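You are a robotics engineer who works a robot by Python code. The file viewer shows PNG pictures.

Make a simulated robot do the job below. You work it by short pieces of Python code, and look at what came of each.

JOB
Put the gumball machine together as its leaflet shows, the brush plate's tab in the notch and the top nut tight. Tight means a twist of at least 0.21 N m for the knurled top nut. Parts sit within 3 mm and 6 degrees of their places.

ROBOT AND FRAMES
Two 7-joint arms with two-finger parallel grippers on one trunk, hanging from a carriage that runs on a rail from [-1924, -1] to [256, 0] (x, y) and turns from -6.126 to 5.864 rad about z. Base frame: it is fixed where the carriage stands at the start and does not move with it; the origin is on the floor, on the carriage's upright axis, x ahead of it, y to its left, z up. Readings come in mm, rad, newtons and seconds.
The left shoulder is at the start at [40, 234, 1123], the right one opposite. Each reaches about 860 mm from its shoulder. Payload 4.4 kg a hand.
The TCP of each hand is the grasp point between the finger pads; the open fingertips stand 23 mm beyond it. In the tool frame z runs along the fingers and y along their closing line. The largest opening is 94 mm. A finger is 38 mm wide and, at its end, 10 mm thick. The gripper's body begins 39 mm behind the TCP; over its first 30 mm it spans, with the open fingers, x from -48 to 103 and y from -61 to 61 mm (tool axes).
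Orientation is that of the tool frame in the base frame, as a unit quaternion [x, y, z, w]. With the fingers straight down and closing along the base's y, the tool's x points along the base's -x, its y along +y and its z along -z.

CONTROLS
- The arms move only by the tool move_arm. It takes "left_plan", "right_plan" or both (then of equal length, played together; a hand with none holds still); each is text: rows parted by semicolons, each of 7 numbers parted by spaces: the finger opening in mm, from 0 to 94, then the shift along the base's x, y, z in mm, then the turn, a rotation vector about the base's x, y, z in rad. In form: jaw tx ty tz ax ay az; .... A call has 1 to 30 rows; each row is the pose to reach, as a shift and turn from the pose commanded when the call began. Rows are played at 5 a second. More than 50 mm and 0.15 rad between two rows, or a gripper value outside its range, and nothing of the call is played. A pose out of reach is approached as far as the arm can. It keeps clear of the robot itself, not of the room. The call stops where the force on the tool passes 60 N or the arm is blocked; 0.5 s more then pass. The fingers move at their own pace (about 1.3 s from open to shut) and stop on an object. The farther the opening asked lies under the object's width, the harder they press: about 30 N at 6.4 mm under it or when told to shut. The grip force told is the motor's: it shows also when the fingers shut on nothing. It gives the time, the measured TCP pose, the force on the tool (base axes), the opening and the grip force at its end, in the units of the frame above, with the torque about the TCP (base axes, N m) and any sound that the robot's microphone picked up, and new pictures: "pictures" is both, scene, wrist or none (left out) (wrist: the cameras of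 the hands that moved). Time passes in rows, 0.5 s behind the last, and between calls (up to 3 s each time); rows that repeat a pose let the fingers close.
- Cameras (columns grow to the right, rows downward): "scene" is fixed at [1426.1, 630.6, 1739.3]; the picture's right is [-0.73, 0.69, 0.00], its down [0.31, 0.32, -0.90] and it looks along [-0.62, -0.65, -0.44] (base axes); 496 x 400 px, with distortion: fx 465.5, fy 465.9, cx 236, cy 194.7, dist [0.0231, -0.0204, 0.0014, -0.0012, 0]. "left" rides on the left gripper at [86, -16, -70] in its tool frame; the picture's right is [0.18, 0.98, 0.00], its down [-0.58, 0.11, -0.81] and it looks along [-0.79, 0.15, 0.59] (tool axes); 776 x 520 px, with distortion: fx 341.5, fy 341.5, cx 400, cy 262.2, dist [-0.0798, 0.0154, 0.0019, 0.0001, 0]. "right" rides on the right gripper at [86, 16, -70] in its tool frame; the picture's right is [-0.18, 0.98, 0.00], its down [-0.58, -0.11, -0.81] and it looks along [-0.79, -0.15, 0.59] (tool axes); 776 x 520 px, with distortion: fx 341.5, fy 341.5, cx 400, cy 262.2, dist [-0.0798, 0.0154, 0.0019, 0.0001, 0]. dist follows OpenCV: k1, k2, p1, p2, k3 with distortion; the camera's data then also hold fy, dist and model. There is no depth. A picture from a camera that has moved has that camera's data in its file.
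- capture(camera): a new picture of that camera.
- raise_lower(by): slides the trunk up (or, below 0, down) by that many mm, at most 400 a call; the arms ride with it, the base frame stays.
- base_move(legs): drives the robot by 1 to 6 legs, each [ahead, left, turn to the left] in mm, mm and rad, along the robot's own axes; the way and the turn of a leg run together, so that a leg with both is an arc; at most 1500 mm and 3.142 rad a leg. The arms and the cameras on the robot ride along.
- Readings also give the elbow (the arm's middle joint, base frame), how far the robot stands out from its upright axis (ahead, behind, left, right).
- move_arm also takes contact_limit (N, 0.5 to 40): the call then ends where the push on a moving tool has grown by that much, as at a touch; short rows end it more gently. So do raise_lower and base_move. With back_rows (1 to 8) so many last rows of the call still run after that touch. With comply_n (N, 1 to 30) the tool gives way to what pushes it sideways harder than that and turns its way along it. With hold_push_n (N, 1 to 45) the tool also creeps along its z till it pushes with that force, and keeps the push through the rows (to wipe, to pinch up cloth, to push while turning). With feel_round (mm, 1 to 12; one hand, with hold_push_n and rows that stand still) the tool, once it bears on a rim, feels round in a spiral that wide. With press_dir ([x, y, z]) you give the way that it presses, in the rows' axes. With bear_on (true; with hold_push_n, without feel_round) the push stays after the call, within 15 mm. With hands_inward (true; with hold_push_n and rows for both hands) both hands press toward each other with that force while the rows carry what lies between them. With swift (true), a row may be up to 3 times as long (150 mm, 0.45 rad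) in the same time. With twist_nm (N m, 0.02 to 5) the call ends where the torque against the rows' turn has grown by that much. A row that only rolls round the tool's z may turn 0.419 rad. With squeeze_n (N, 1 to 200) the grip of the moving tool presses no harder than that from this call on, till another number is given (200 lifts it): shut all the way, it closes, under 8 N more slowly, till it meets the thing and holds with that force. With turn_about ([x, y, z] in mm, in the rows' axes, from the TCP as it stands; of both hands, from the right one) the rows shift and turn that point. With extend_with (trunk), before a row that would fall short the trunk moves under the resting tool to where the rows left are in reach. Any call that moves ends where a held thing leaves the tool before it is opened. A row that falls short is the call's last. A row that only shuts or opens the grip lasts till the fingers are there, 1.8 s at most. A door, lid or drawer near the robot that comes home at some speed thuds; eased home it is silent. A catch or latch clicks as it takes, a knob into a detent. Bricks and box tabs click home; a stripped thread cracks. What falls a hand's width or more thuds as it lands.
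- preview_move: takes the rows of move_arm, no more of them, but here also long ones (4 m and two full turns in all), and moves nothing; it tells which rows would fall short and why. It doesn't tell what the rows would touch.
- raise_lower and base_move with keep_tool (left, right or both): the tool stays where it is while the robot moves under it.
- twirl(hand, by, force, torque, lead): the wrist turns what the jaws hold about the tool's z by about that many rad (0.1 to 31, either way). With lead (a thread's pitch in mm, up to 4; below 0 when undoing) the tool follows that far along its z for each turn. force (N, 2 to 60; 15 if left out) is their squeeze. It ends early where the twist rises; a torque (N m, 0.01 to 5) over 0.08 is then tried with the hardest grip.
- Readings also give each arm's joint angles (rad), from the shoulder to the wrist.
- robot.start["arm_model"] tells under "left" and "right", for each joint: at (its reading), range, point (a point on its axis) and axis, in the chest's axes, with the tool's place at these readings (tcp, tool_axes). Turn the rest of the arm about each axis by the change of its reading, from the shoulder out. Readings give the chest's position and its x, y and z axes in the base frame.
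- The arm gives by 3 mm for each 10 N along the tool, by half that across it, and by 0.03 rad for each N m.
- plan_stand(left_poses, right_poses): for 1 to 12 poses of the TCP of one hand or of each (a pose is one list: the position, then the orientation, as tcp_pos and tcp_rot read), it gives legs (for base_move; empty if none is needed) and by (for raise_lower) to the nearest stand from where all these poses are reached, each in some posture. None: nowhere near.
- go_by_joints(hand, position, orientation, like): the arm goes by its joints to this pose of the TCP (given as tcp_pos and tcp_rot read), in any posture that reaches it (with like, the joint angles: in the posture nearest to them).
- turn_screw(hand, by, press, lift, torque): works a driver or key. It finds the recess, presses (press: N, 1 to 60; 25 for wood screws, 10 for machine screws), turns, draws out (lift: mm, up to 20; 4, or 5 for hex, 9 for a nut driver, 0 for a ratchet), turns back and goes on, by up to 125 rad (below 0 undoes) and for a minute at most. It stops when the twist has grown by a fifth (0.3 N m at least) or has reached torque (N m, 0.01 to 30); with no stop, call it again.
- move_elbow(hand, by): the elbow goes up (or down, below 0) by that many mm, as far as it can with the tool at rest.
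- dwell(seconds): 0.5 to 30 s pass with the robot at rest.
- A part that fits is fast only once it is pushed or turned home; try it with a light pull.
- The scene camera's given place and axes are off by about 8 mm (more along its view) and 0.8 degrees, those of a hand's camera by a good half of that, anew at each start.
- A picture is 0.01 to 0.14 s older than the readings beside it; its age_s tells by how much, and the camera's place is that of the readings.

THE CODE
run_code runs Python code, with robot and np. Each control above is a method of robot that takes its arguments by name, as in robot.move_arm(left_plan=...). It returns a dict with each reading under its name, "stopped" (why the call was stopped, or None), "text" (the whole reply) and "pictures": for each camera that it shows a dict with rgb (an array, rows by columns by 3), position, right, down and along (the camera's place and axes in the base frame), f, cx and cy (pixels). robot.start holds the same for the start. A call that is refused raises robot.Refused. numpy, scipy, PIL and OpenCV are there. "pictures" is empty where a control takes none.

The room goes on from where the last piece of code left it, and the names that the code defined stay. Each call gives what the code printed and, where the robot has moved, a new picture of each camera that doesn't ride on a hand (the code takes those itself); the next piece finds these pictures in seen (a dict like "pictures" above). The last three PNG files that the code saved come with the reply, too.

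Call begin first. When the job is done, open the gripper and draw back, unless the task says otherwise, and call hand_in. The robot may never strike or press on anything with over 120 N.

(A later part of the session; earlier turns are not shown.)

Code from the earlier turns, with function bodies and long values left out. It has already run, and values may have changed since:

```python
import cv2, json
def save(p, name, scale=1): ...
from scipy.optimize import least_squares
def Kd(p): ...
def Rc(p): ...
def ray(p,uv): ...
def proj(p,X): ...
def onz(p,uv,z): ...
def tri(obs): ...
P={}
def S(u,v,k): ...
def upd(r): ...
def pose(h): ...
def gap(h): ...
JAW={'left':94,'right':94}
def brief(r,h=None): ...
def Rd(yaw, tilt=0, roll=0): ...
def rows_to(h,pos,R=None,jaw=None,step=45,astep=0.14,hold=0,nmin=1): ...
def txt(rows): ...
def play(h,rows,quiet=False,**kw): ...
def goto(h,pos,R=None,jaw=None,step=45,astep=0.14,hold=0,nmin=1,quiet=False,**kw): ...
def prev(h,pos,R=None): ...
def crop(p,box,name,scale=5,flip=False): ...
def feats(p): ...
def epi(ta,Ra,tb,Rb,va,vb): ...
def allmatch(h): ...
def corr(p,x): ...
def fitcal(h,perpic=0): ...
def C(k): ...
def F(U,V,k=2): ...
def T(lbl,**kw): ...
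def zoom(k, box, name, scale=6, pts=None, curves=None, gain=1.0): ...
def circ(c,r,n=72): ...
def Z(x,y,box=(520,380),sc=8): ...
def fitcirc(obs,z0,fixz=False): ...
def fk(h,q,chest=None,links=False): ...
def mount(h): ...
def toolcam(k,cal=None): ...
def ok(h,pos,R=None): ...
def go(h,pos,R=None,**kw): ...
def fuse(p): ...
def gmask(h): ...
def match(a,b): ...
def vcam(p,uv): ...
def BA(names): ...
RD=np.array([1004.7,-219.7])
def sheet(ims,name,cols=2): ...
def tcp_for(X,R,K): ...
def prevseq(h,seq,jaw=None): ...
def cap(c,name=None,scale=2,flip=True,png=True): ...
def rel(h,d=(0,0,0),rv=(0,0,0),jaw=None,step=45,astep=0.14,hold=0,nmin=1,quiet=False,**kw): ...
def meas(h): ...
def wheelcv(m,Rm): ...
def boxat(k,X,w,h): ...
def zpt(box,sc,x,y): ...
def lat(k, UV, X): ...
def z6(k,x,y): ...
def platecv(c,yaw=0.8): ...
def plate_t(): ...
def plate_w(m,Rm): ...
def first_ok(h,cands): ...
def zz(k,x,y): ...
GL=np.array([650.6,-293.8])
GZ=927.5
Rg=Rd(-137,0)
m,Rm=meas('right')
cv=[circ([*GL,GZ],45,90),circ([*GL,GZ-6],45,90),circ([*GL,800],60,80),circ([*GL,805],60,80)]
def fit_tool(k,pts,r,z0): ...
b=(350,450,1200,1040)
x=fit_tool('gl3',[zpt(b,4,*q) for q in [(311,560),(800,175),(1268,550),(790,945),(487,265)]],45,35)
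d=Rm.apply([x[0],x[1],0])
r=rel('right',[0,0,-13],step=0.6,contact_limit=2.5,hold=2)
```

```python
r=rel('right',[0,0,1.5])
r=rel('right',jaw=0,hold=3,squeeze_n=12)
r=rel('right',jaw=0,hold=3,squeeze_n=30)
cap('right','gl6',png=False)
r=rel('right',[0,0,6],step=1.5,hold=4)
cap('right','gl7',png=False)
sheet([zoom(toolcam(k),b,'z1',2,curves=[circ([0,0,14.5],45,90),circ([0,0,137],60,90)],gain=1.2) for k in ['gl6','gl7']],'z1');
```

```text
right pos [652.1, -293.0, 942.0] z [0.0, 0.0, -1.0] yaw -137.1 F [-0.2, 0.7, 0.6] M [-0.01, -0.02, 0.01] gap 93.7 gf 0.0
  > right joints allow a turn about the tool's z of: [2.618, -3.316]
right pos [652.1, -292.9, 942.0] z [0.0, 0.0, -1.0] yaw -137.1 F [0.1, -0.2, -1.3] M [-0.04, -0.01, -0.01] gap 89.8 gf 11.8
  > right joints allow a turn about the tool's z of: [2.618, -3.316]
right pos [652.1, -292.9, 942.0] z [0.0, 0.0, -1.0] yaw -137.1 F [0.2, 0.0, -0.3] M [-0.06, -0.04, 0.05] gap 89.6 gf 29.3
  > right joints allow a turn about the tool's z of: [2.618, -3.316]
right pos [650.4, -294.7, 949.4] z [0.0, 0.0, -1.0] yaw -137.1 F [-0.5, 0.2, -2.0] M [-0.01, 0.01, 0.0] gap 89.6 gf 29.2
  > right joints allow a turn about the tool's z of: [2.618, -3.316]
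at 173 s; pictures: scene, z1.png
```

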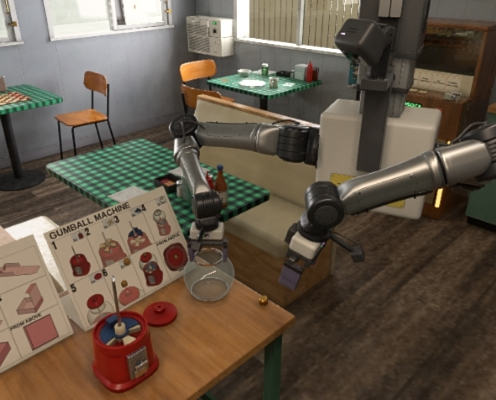

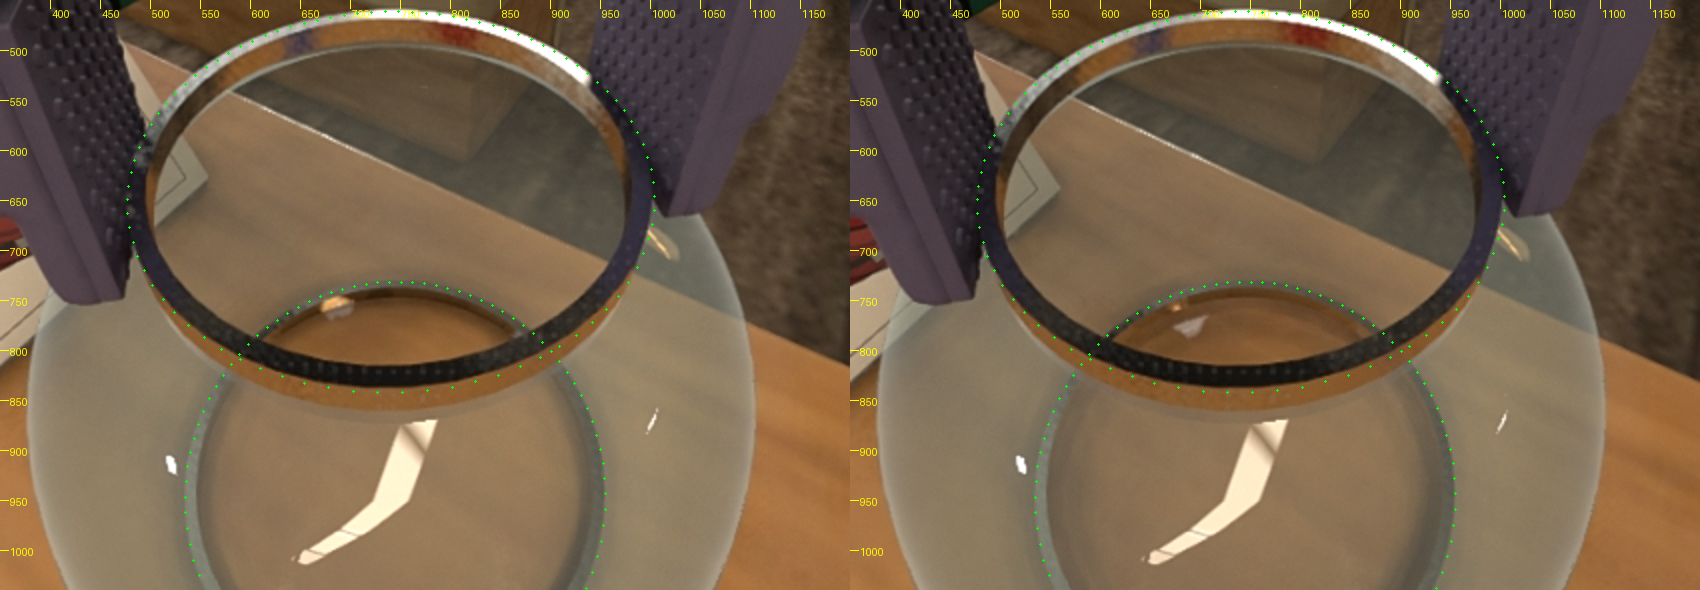

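```python
def smooth(h,d,rv=(0,0,0),n=16,hold=1,**kw):
    d=np.array(d,float);rv=np.array(rv,float)
    ss=(1-np.cos(np.linspace(0,np.pi,n+1)[1:]))/2
    rows=[[JAW[h],*(d*s_),*(rv*s_)] for s_ in ss]; rows+=[rows[-1]]*hold
    t=robot.preview_move(**{h+'_plan':txt(rows)})['text']; assert 'every row is in reach' in t, t
    return play(h,rows,**kw)
r=smooth('right',[0,0,40],n=8,hold=3)
cap('right','gl8',png=False)
def imdiff(a,b,box):
    f=lambda k: cv2.cvtColor(np.ascontiguousarray(P[k]['rgb'][::-1,::-1]),cv2.COLOR_RGB2GRAY)[box[1]//2:box[3]//2,box[0]//2:box[2]//2].astype(np.float32)
    return cv2.phaseCorrelate(f(a),f(b))
print(imdiff('gl7','gl8',(600,780,880,900)))
r=smooth('right',[0,0,258],n=20,hold=2)
m,Rm=meas('right')
RD=np.array([1005.3,-219.6])
r=smooth('right',np.r_[RD-m[:2],0],n=24,hold=2); print(r['right_joint angles'])
m,Rm=meas('right'); print(m,np.degrees((Rm*Rg.inv()).as_rotvec()))
cap('right','gl9',png=False)
zoom(toolcam('gl9'),b,'z1',4,curves=[circ([0,0,14],45,90),circ([0,0,136.5],60,90)],gain=1.2);
```

```text
right pos [650.8, -294.2, 988.4] z [-0.001, 0.002, -1.0] yaw -137.1 F [0.1, -0.3, -2.5] M [0.03, 0.01, -0.01] gap 89.6 gf 29.5
  > right joints allow a turn about the tool's z of: [2.618, -3.316]
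((0.33021176600162505, 0.3909060810463387), 0.7499871359931098)
right pos [651.4, -295.7, 1247.7] z [-0.001, 0.002, -1.0] yaw -137.1 F [0.6, -0.5, -2.2] M [0.02, 0.03, 0.02] gap 89.6 gf 29.6
  > right joints allow a turn about the tool's z of: [2.443, -3.316]
right pos [1005.3, -218.3, 1245.6] z [0.0, 0.0, -1.0] yaw -137.1 F [-0.4, 0.6, -2.2] M [-0.01, 0.01, -0.01] gap 89.6 gf 29.1
  > right joints allow a turn about the tool's z of: [3.316, -2.618]
[1.88, 0.775, -1.682, 0.906, -1.461, 1.791, -0.269]
[1005.26 -218.07 1245.27] [ 0.04  0.04 -0.1 ]
at 185 s; pictures: scene, z1.png
```

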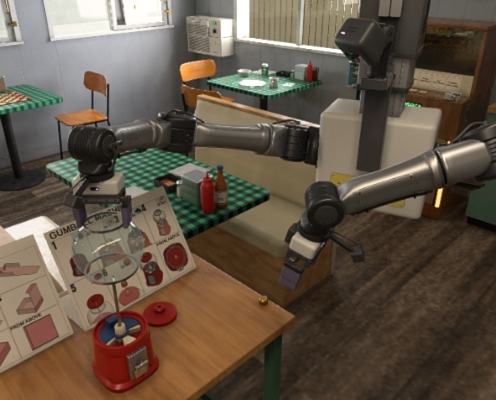

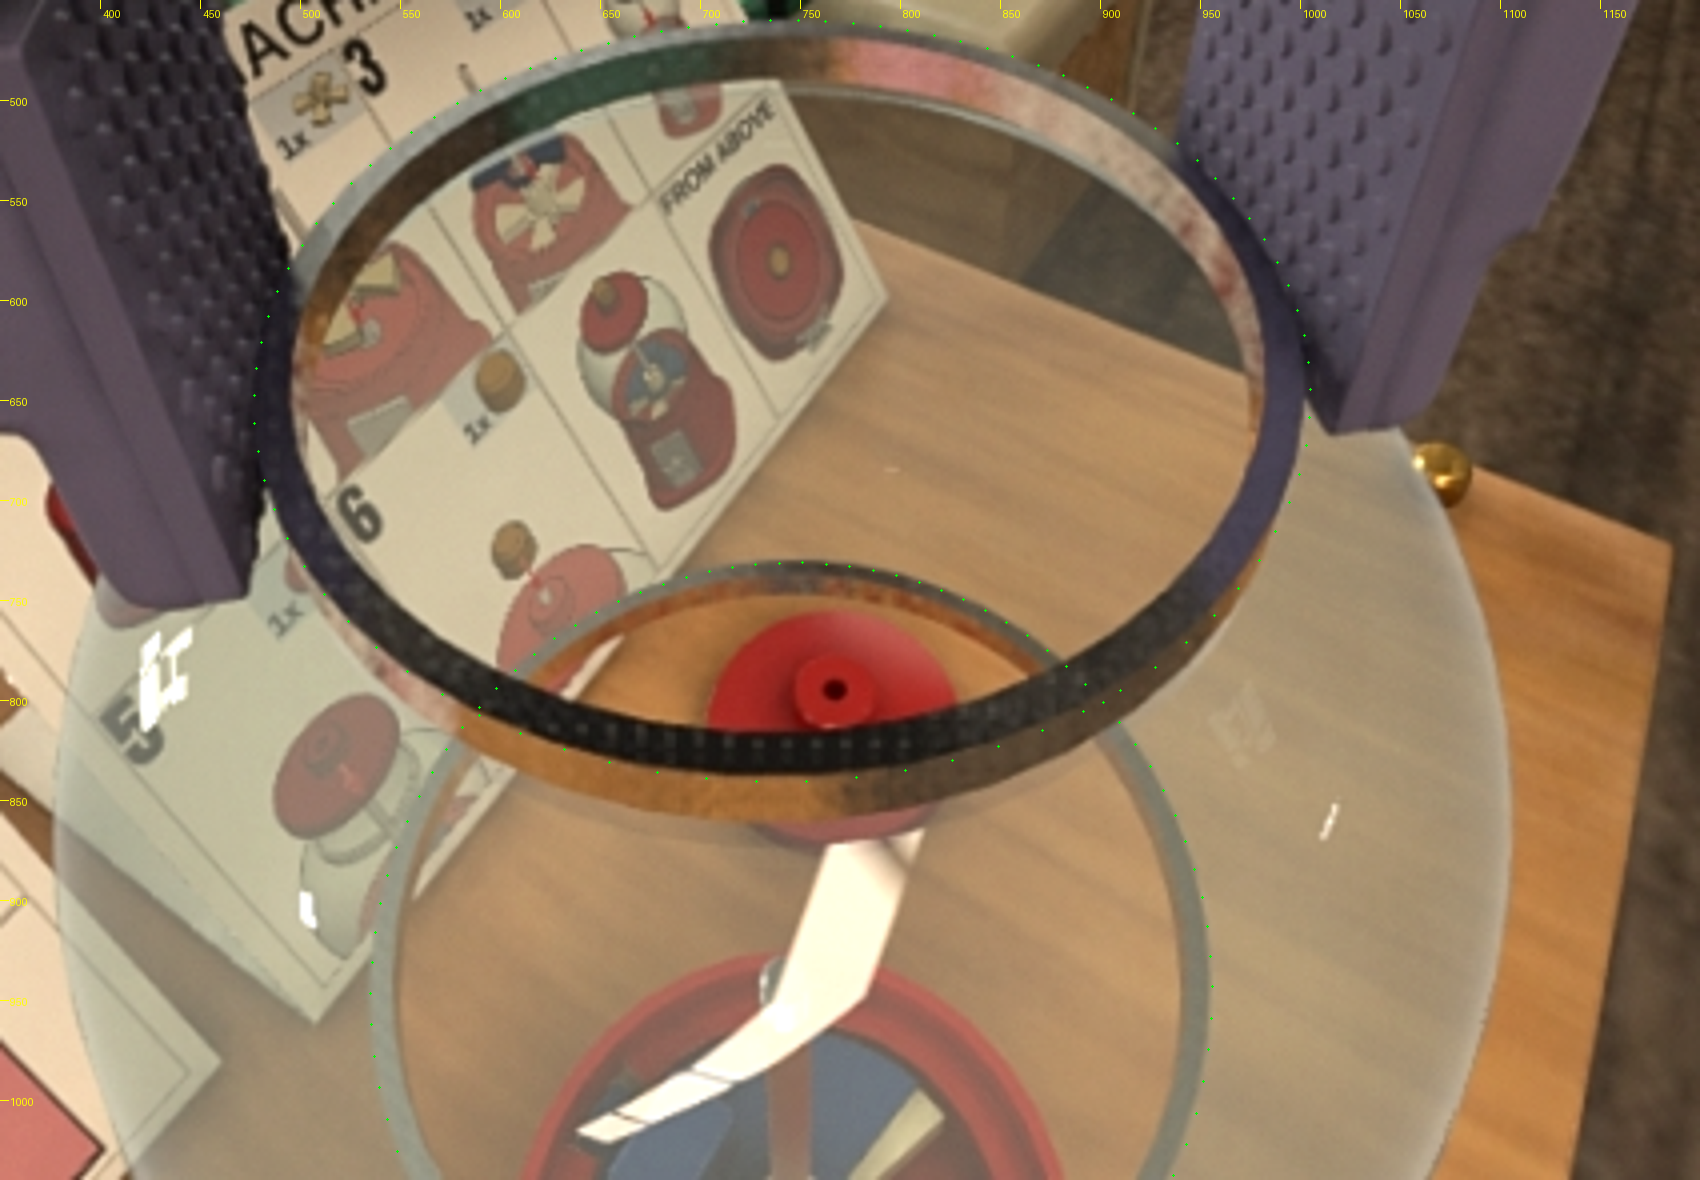

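```python
r=smooth('right',[0,-1,-130],n=16,hold=1,contact_limit=6)
r=smooth('right',[0,0,-42],n=12,hold=2,contact_limit=4)
m,Rm=meas('right'); print(m,np.degrees((Rm*Rg.inv()).as_rotvec()))
r=go('left',*first_ok('left',[([835,-35,1000],Rd(-64,22)),([830,-20,1000],Rd(-64,25)),([820,-10,1020],Rd(-64,25)),([800,0,1020],Rd(-64,25))])); print(r['left_joint angles'])
cap('right','gl10',png=False); cap('left','gl11',png=False)
basecv=[circ([*RD,924.7],62,100),circ([*RD,924.7],66.5,100)]
gcv=[circ([m[0],m[1],m[2]-141.5],60,60)]
zoom('gl10',(480,680,1020,1040),'z1',6,curves=basecv,gain=1.2);
zoom('gl11',boxat('gl11',[*RD,935],320,220),'z2',10,curves=basecv+gcv);
```

```text
right pos [1005.3, -217.7, 1117.7] z [-0.001, 0.002, -1.0] yaw -137.1 F [0.4, 0.5, -2.4] M [0.01, 0.0, -0.02] gap 89.6 gf 29.2
  > right joints allow a turn about the tool's z of: [3.142, -2.793]
right pos [1005.9, -219.4, 1075.5] z [0.0, 0.0, -1.0] yaw -137.1 F [-0.6, -0.1, -2.3] M [0.03, 0.04, 0.01] gap 89.6 gf 29.9
  > right joints allow a turn about the tool's z of: [3.142, -2.793]
[1005.11 -219.31 1073.85] [ 0.02  0.06 -0.11]
left pos [836.2, -34.5, 1000.1] z [0.16, -0.337, -0.928] yaw -64.1 F [0.1, 0.0, 0.2] M [0.01, -0.01, 0.01] gap 94.0 gf 0.0
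  > left joints allow a turn about the tool's z of: [5.76, -0.349]
[1.686, -0.319, -2.152, 0.984, -0.941, 0.78, 2.742]
at 196 s; pictures: scene, z1.png, z2.png
```

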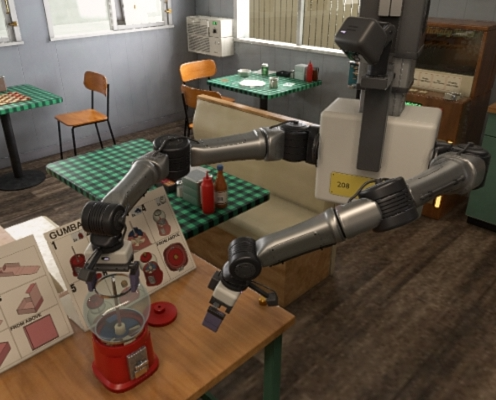

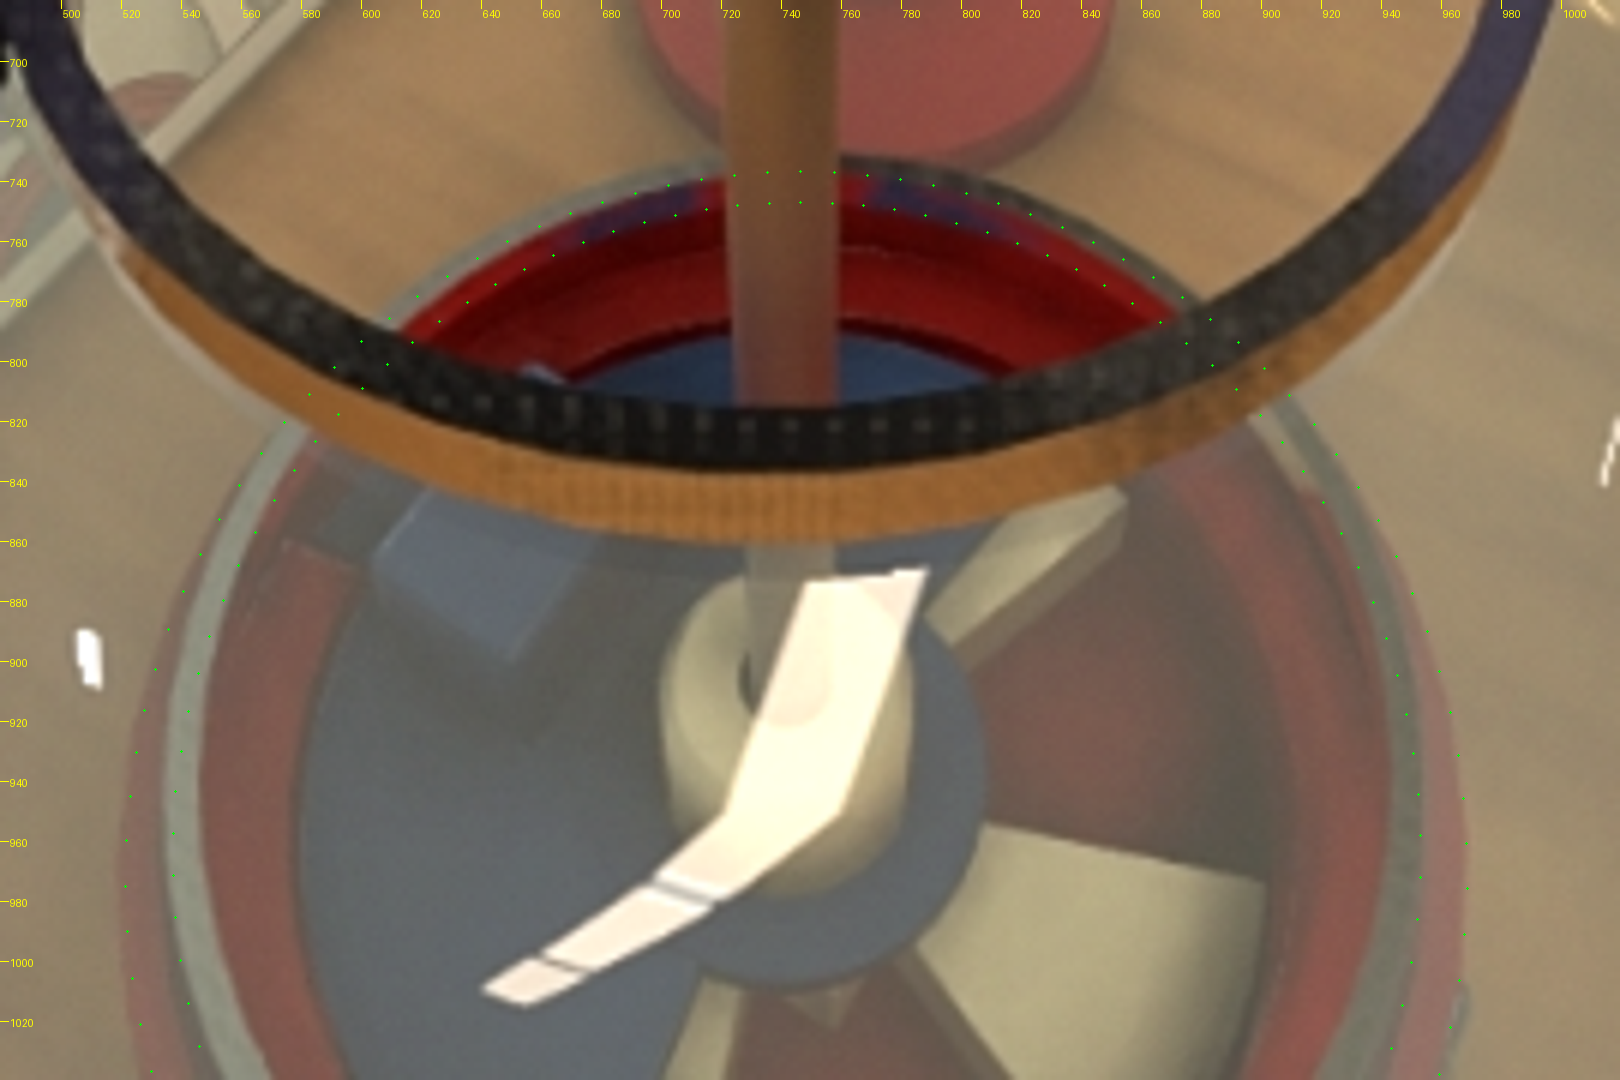

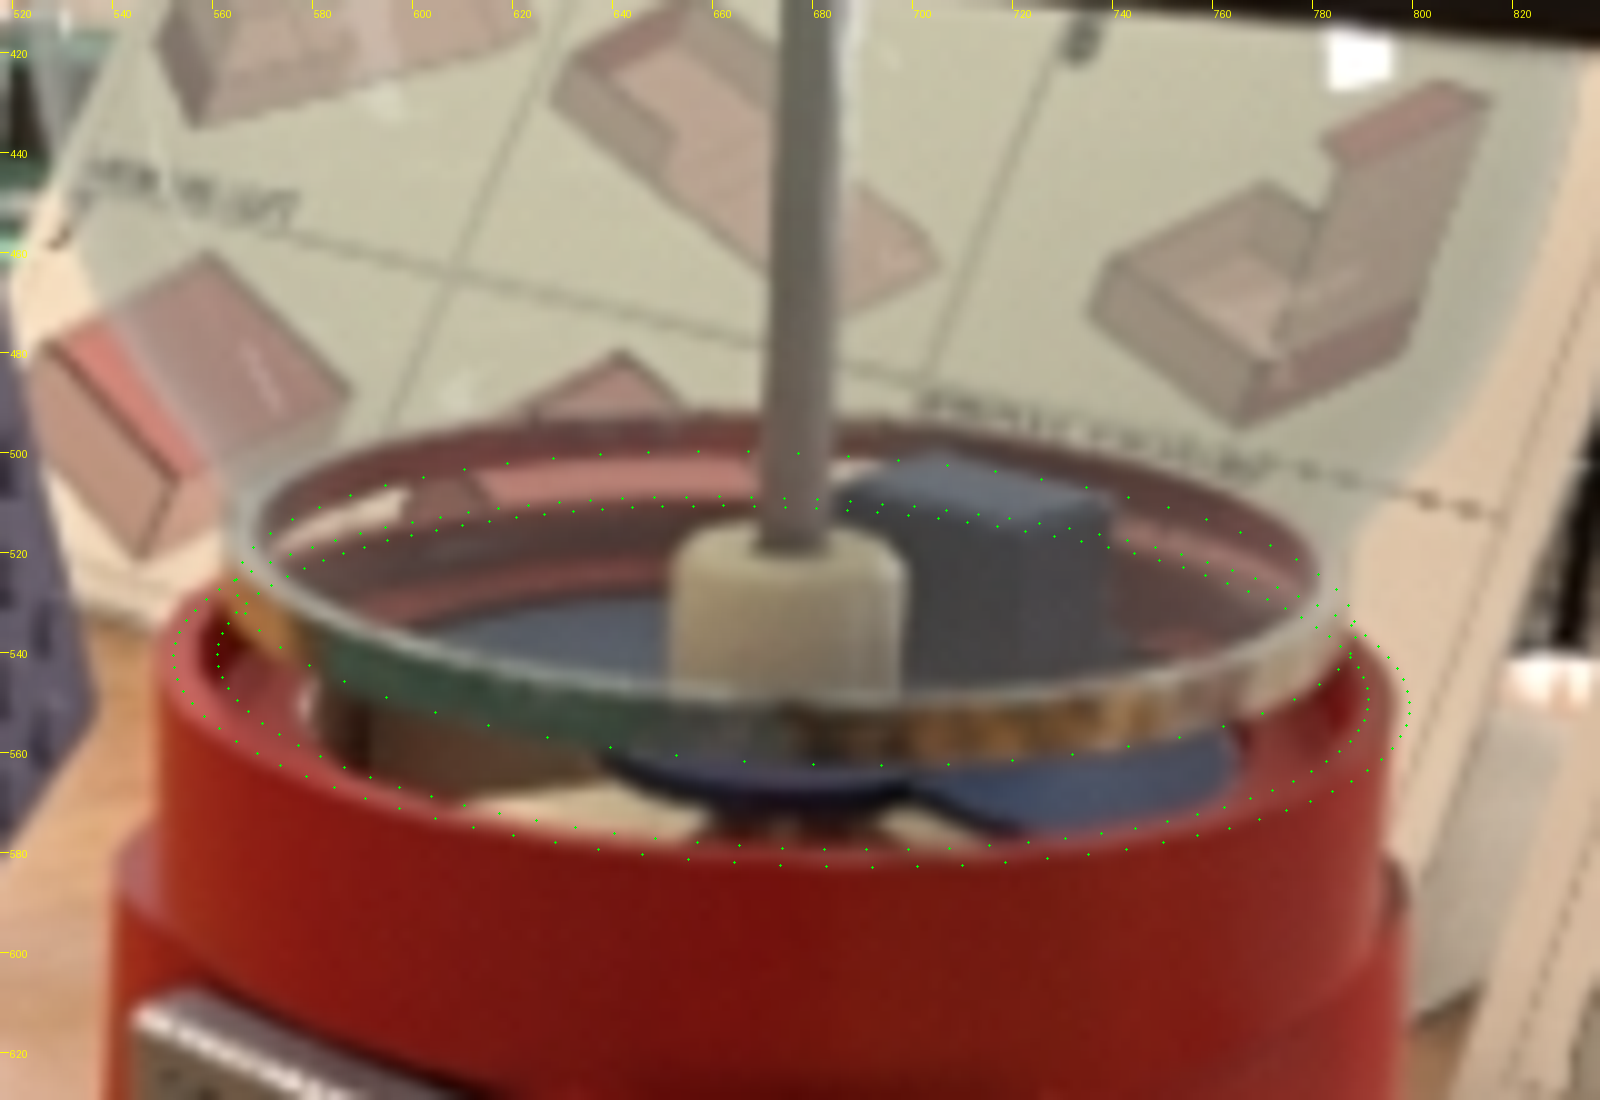

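```python
r=rel('right',[0.3,0.3,-19],step=0.8,contact_limit=3.5,hold=2)
m,Rm=meas('right'); print(m, m[2]-141.5)
cap('left','gl12',png=False)
zoom('gl12',boxat('gl12',[*RD,985],400,420),'z2',6,curves=basecv+[circ([*RD,1045],45,60)]);
```

```text
right pos [1005.6, -219.2, 1059.8] z [-0.001, 0.002, -1.0] yaw -137.1 F [0.2, -0.5, -2.4] M [-0.01, 0.02, -0.01] gap 89.6 gf 29.1
STOPPED: stopped in row 22 (right hand): the force on the tool changed by as much as was asked; the commanded pose now lies on the row's line, as far along as the tool got
  > right joints allow a turn about the tool's z of: [3.142, -2.793]
  > stopped in row 22 (right hand): the force on the tool changed by as much as was asked; the commanded pose now lies on the row's line, as far along as the tool got
[1004.85 -219.33 1059.76] 918.2619614799369
at 201 s; pictures: scene, z2.png
```

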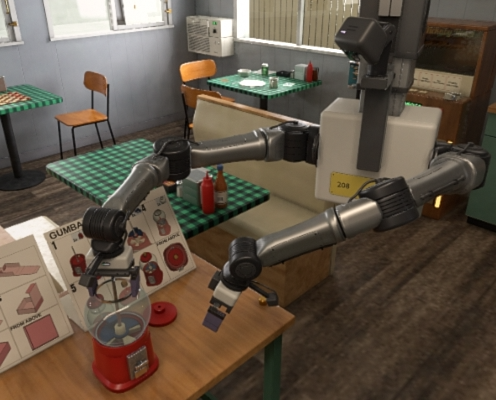

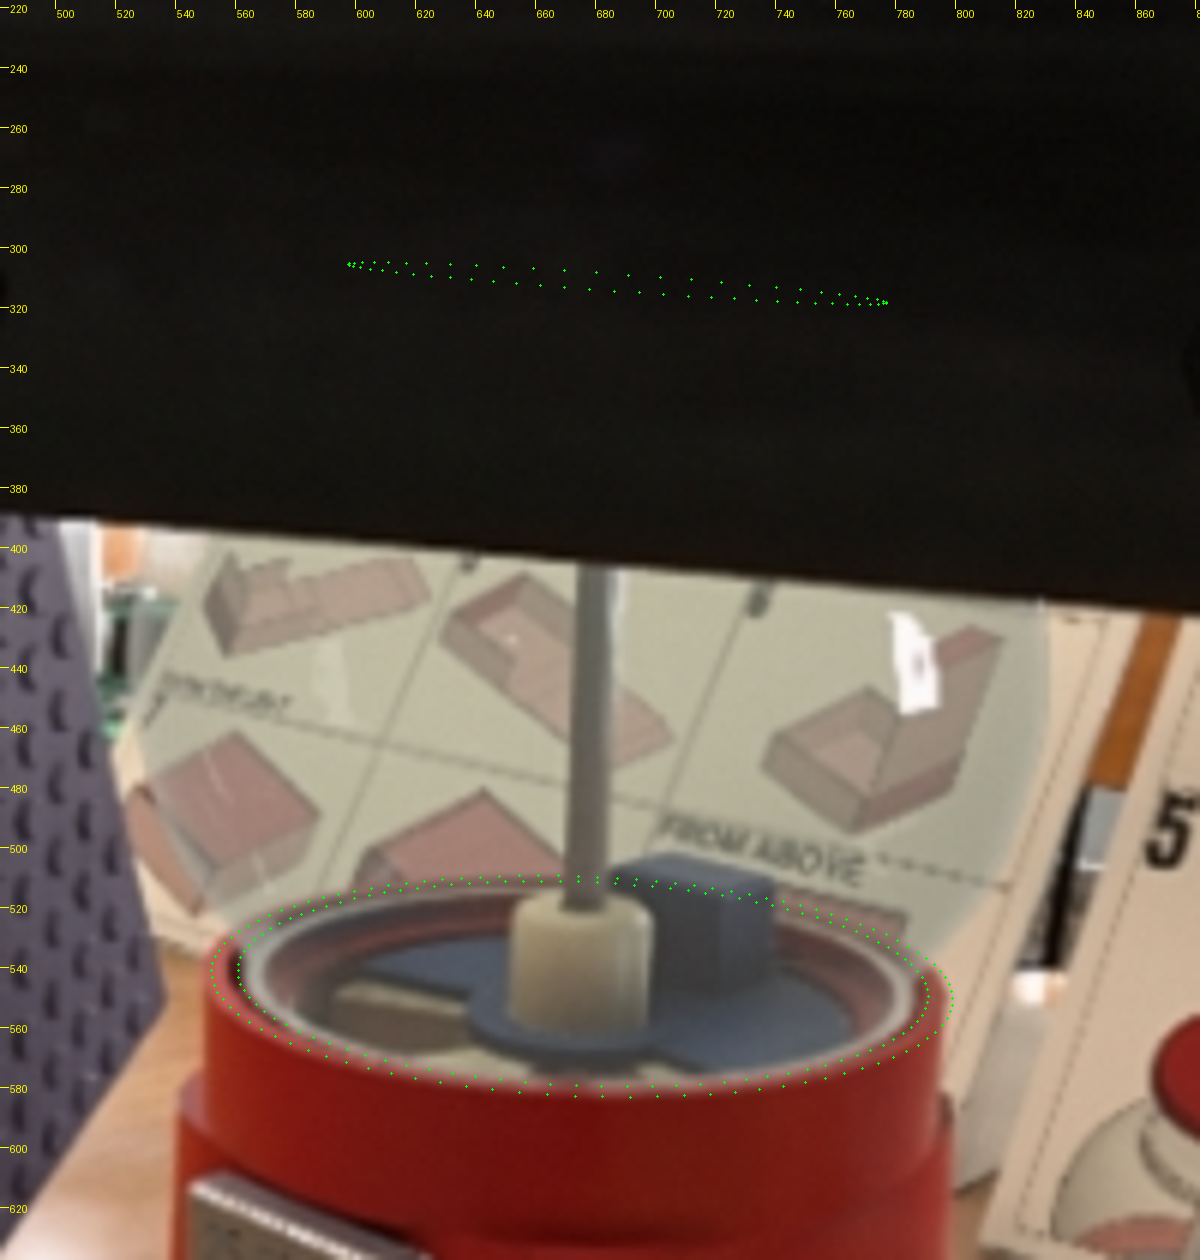

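```python
r=rel('right',[0,0,-0.8],hold=4)
r=rel('right',jaw=94,hold=3)
r=rel('right',[0,0,14],step=2,contact_limit=3)
cap('right','gl13',png=False)
r=rel('right',[0,0,70],step=20)
cap('right','gl14',png=False)
cv=[circ([*RD,1045],45,90),circ([*RD,922.5],60,90)]
sheet([zoom(k,b,'z1',2,curves=cv,pts=[[*RD,1081.5]],gain=1.2) for k in ['gl13','gl14']],'z1');
LD=np.array([827.8,-315.4])
cv=[circ([*LD,832],14,40),circ([*LD,818],14,40),circ([*LD,800],49,90),circ([*LD,810],49,90)]
sheet([zoom('w1',(650,700,1000,900),'z2',8,curves=cv,gain=1.2),zoom('s2',(740,500,1020,740),'z2',8,curves=cv,gain=1.2)],'z2',1)
```

```text
right pos [1006.5, -218.5, 1059.8] z [0.0, 0.0, -1.0] yaw -137.1 F [0.3, 0.3, 0.1] M [-0.03, -0.01, -0.03] gap 89.6 gf 29.0
  > right joints allow a turn about the tool's z of: [3.142, -2.793]
right pos [1006.4, -217.6, 1058.2] z [0.0, 0.0, -1.0] yaw -137.1 F [-0.7, 0.2, -0.6] M [0.02, -0.06, 0.02] gap 94.1 gf 0.0
  > right joints allow a turn about the tool's z of: [3.142, -2.793]
right pos [1006.8, -219.3, 1072.3] z [0.0, 0.0, -1.0] yaw -137.1 F [0.2, 0.6, -0.7] M [0.0, -0.01, -0.01] gap 94.1 gf 0.0
  > right joints allow a turn about the tool's z of: [3.142, -2.793]
right pos [1006.2, -219.1, 1144.0] z [0.001, 0.003, -1.0] yaw -137.1 F [-0.2, 1.3, 0.3] M [-0.01, -0.03, 0.03] gap 94.1 gf 0.0
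  > right joints allow a turn about the tool's z of: [3.142, -2.793]
at 206 s; pictures: scene, z1.png, z2.png
```

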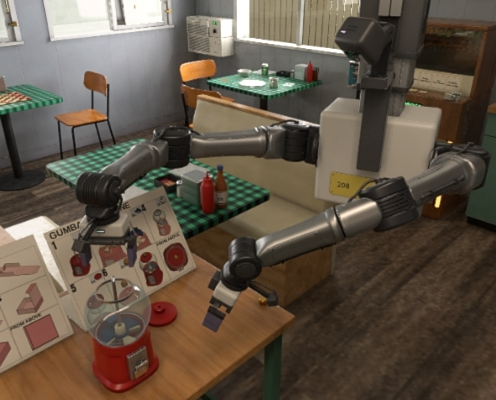

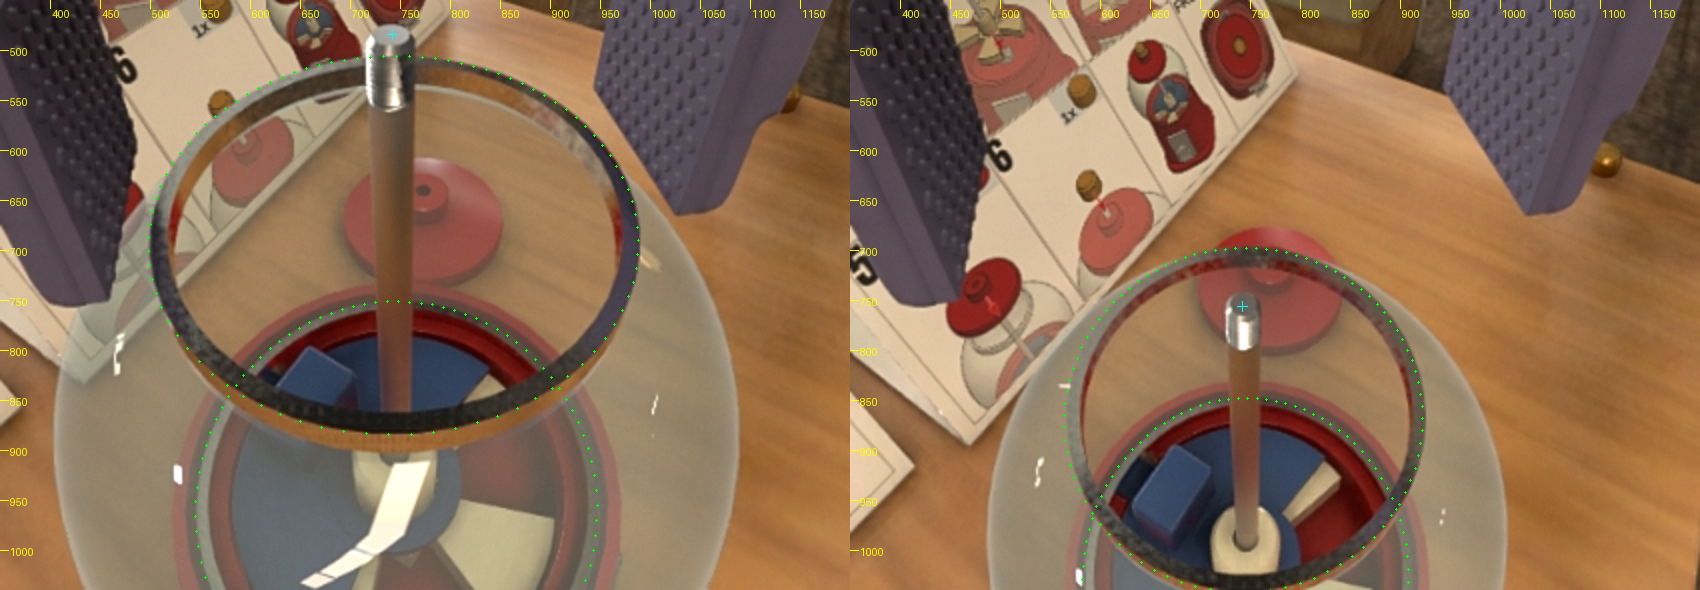

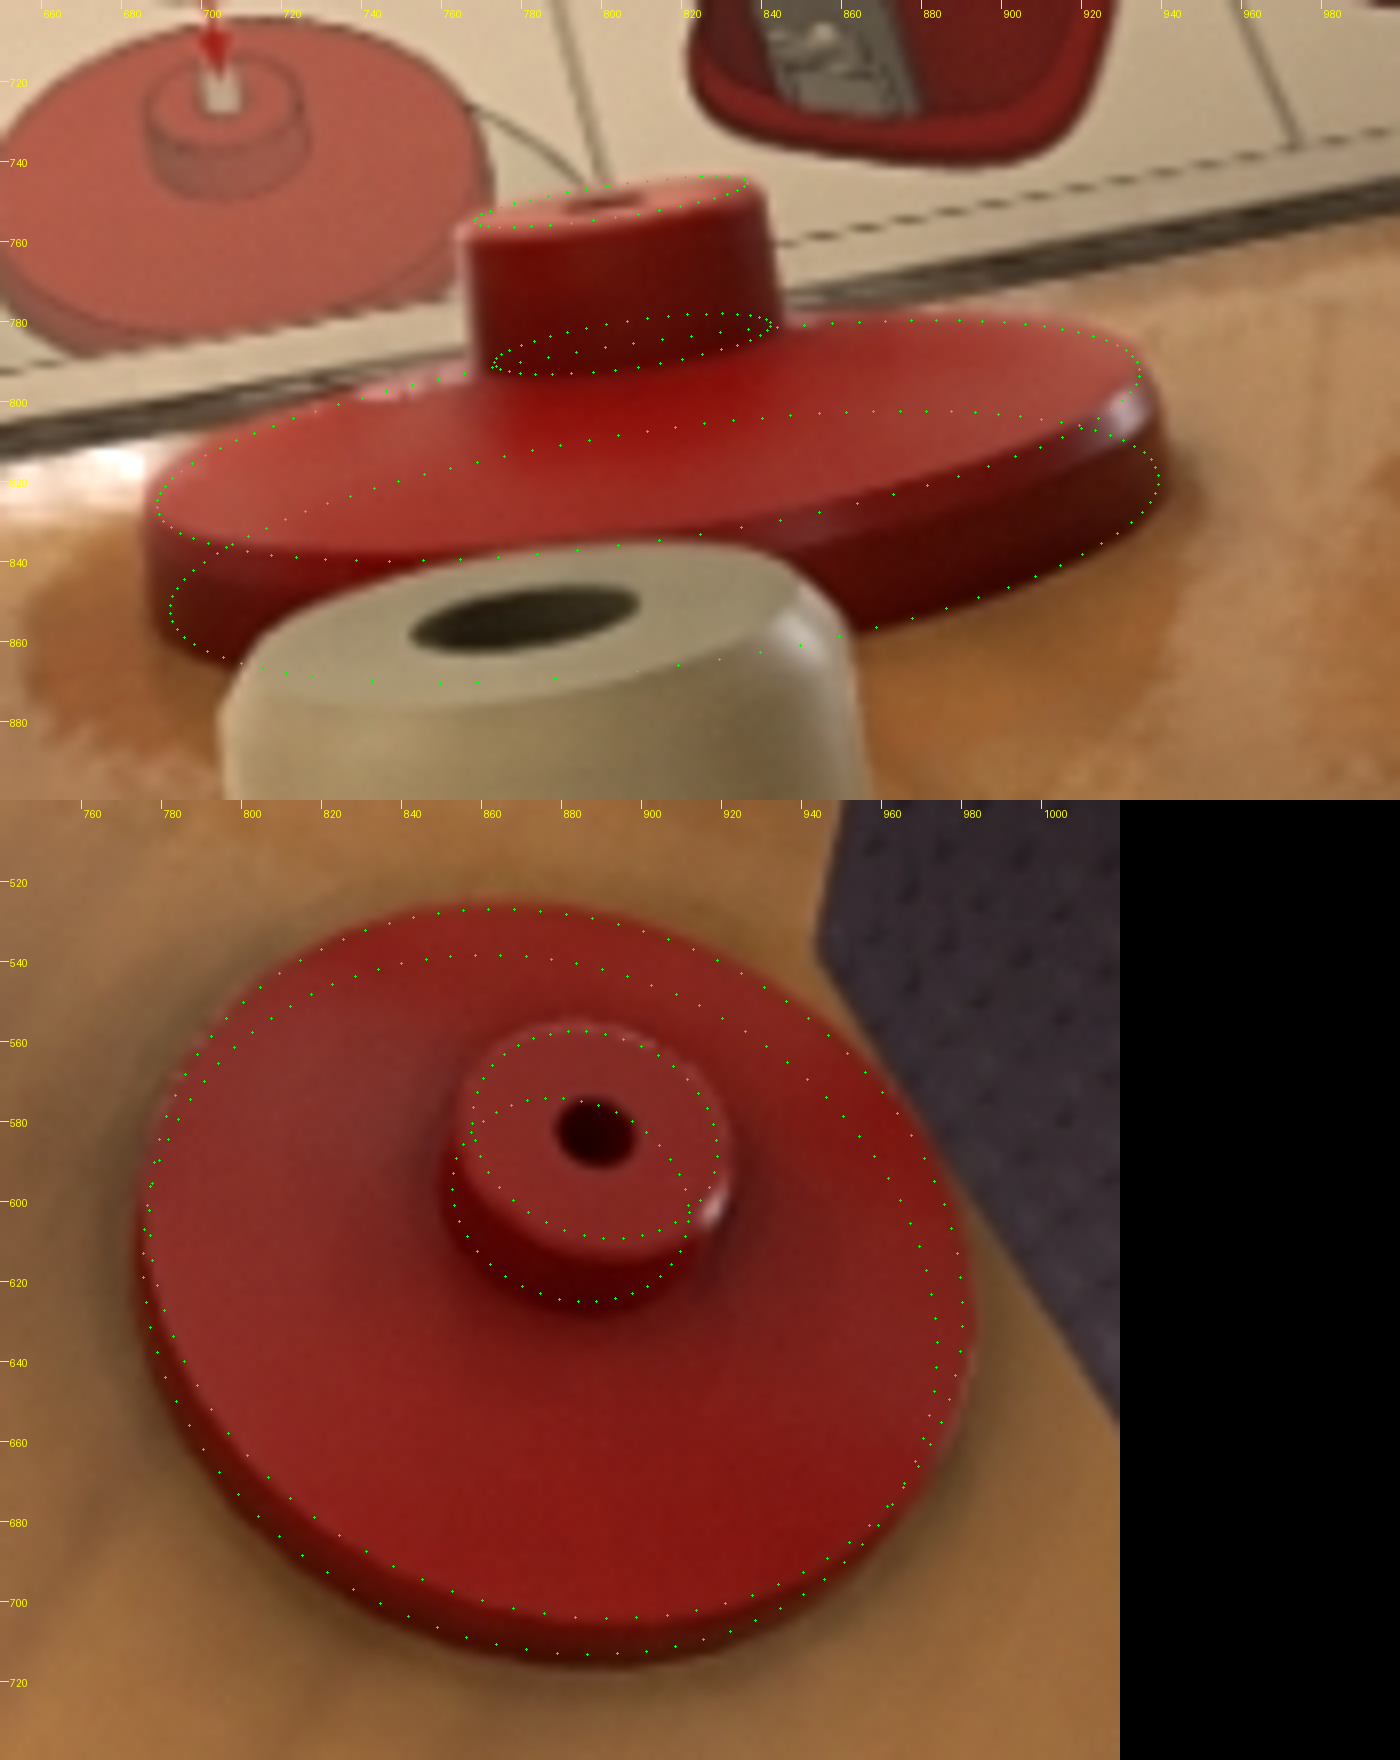

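```python
Rl=Rd(-85,0)
r=go('right',[*LD,1150],Rl,jaw=55)
r=go('right',[*LD,870],Rl,step=35); print(r['right_elbow'],r['right_joint angles'])
m,Rm=meas('right'); print(m,np.degrees((Rm*Rl.inv()).as_rotvec()))
cap('right','ld1',png=False)
cv=[circ([*LD,832],15,40),circ([*LD,832],4.5,20),circ([*LD,817],15.7,40),circ([*LD,800],50.3,90),circ([*LD,809],50.3,90)]
b=(480,560,1020,1040)
zoom('ld1',b,'z1',6,curves=cv,gain=1.2);
```

```text
right pos [827.8, -316.9, 1148.8] z [0.006, 0.003, -1.0] yaw -84.8 F [0.6, 0.5, 0.2] M [-0.03, -0.01, 0.0] gap 55.1 gf 0.0
  > right joints allow a turn about the tool's z of: [3.84, -2.094]
right pos [827.3, -313.4, 870.0] z [-0.004, -0.002, -1.0] yaw -85.1 F [-0.2, 0.2, 0.8] M [-0.03, 0.01, -0.01] gap 55.1 gf 0.1
  > right joints allow a turn about the tool's z of: [3.84, -2.094]
[612.0, -487.0, 1209.2] [1.333, 1.262, -1.92, 1.655, -1.705, 1.011, -0.864]
[ 826.73 -313.73  869.83] [-0.06  0.28 -0.  ]
at 210 s; pictures: scene, z1.png
```

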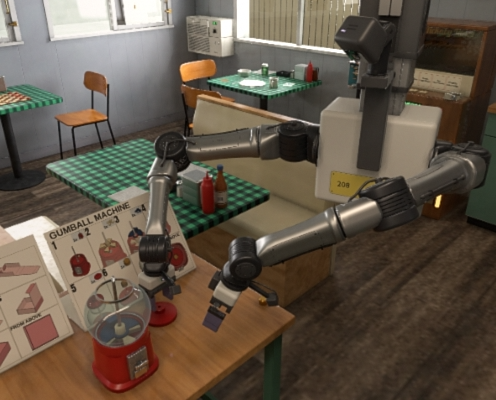

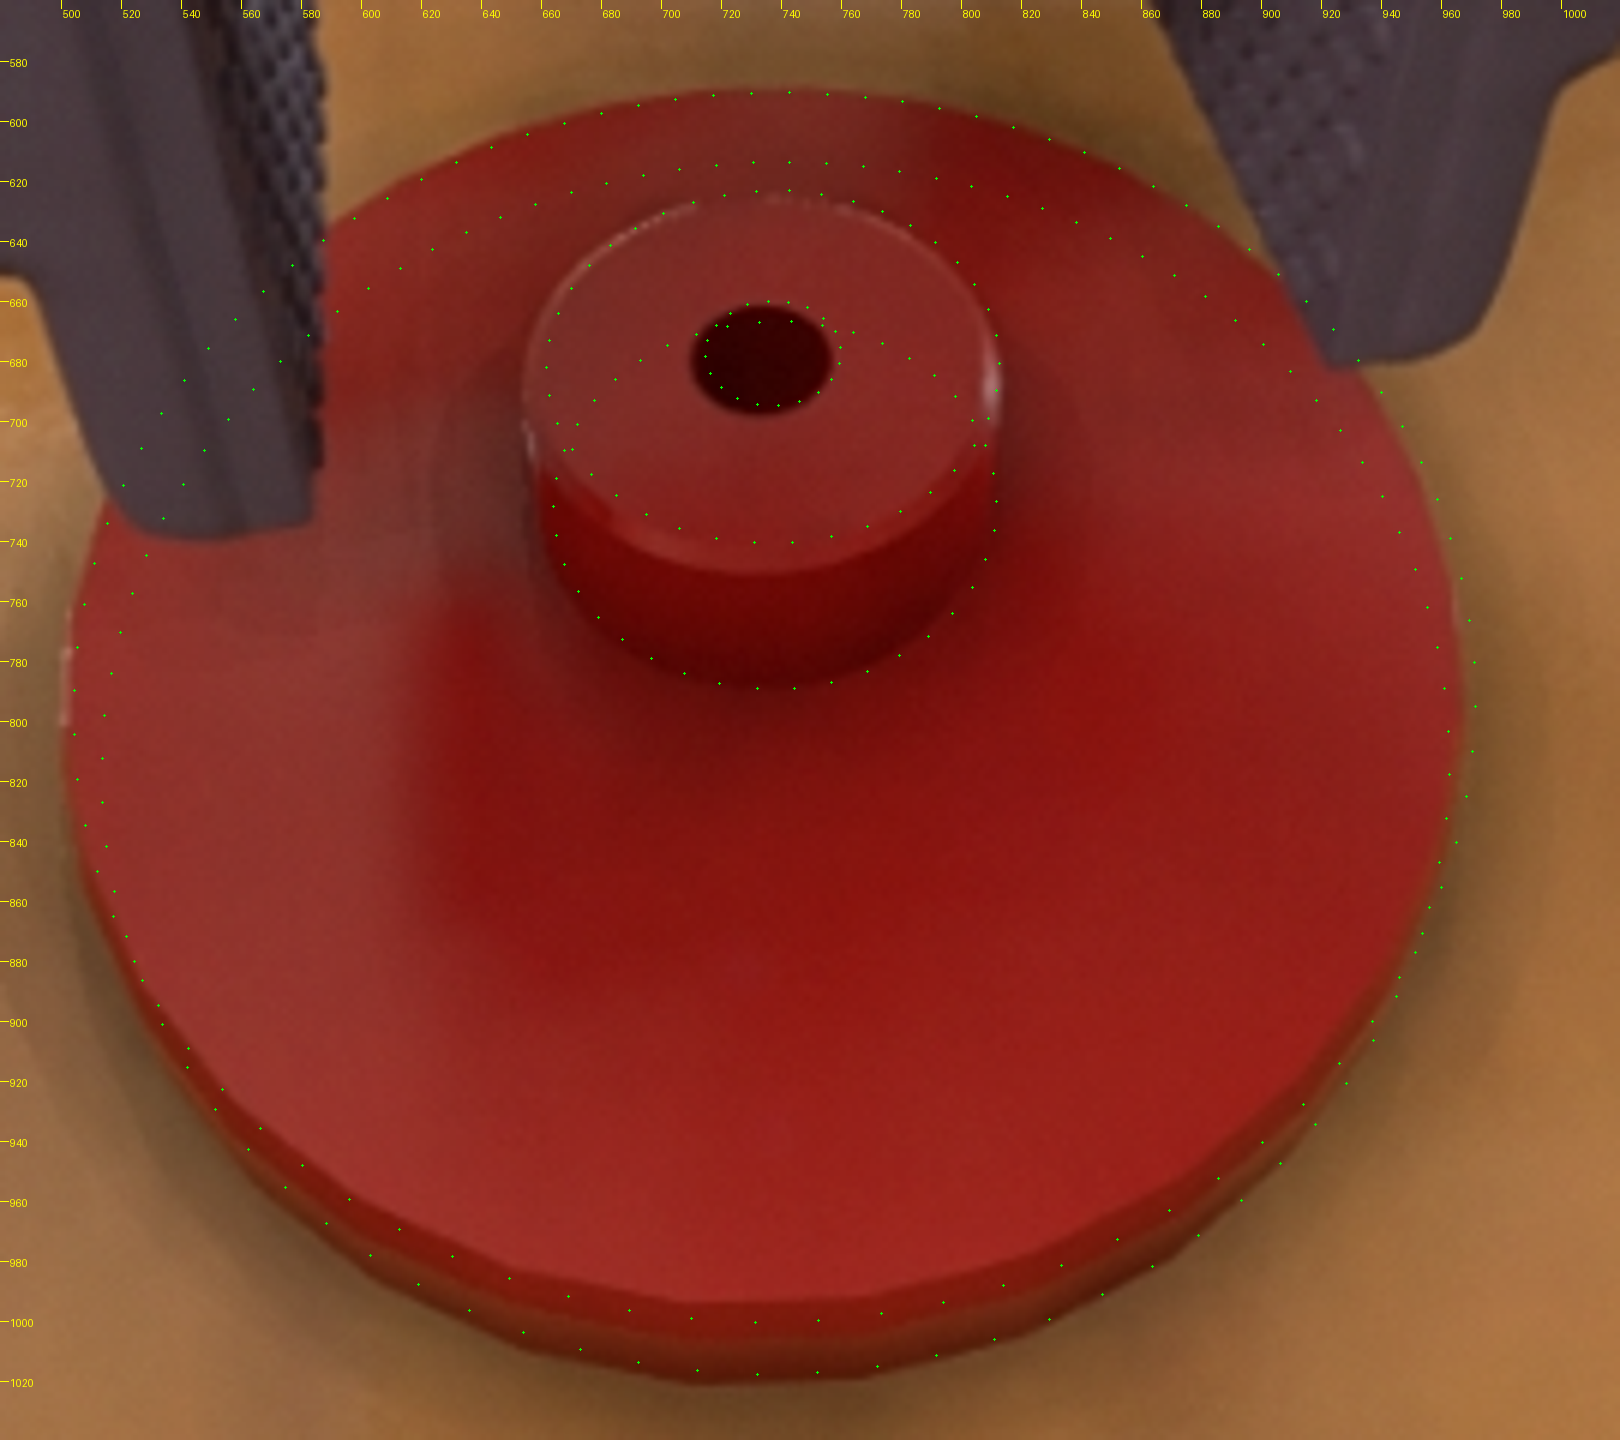

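```python
hp=onz(toolcam('ld1'),F(*zpt(b,6,761,360)),m[2]-832); print(hp)
d=Rm.apply([hp[0],hp[1],0])
r=rel('right',[d[0],d[1],843.5-m[2]],rv=(Rl*Rm.inv()).as_rotvec(),step=3,contact_limit=4)
r=rel('right',jaw=39,hold=1,quiet=True)
r=rel('right',jaw=0,hold=3,squeeze_n=30)
m,Rm=meas('right'); print(m,np.degrees((Rm*Rl.inv()).as_rotvec())); Rgrip=Rm; ZL=m[2]
cap('right','ld2',png=False)
r=smooth('right',[0,0,40],n=6,hold=3)
cap('right','ld3',png=False)
h=ZL-832
cv=[circ([0,0,h],15.5,40),circ([0,0,h],4.7,20),circ([0,0,h+23],50.3,90),circ([0,0,h+32],50.3,90)]
b=(460,480,1020,960)
sheet([zoom(toolcam(k),b,'z1',3,curves=cv,gain=1.3) for k in ['ld2','ld3']],'z1')
```

```text
[-1.27  1.65 37.83]
right pos [829.4, -315.4, 844.7] z [-0.004, -0.002, -1.0] yaw -85.1 F [0.1, 0.0, 0.1] M [-0.01, 0.01, 0.0] gap 55.1 gf 0.1
  > right joints allow a turn about the tool's z of: [3.84, -2.094]
right pos [829.5, -315.3, 844.6] z [-0.004, -0.002, -1.0] yaw -85.1 F [-0.6, -0.6, 2.1] M [-0.09, 0.18, 0.01] gap 31.1 gf 30.4
  > right joints allow a turn about the tool's z of: [3.84, -2.094]
[ 829.1  -315.26  843.61] [-0.04  0.28 -0.02]
right pos [830.5, -315.1, 884.1] z [-0.004, -0.002, -1.0] yaw -85.1 F [-0.2, 1.1, -1.9] M [-0.02, 0.01, 0.01] gap 31.1 gf 29.9
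  > right joints allow a turn about the tool's z of: [3.84, -2.094]
at 217 s; pictures: scene, z1.png
```

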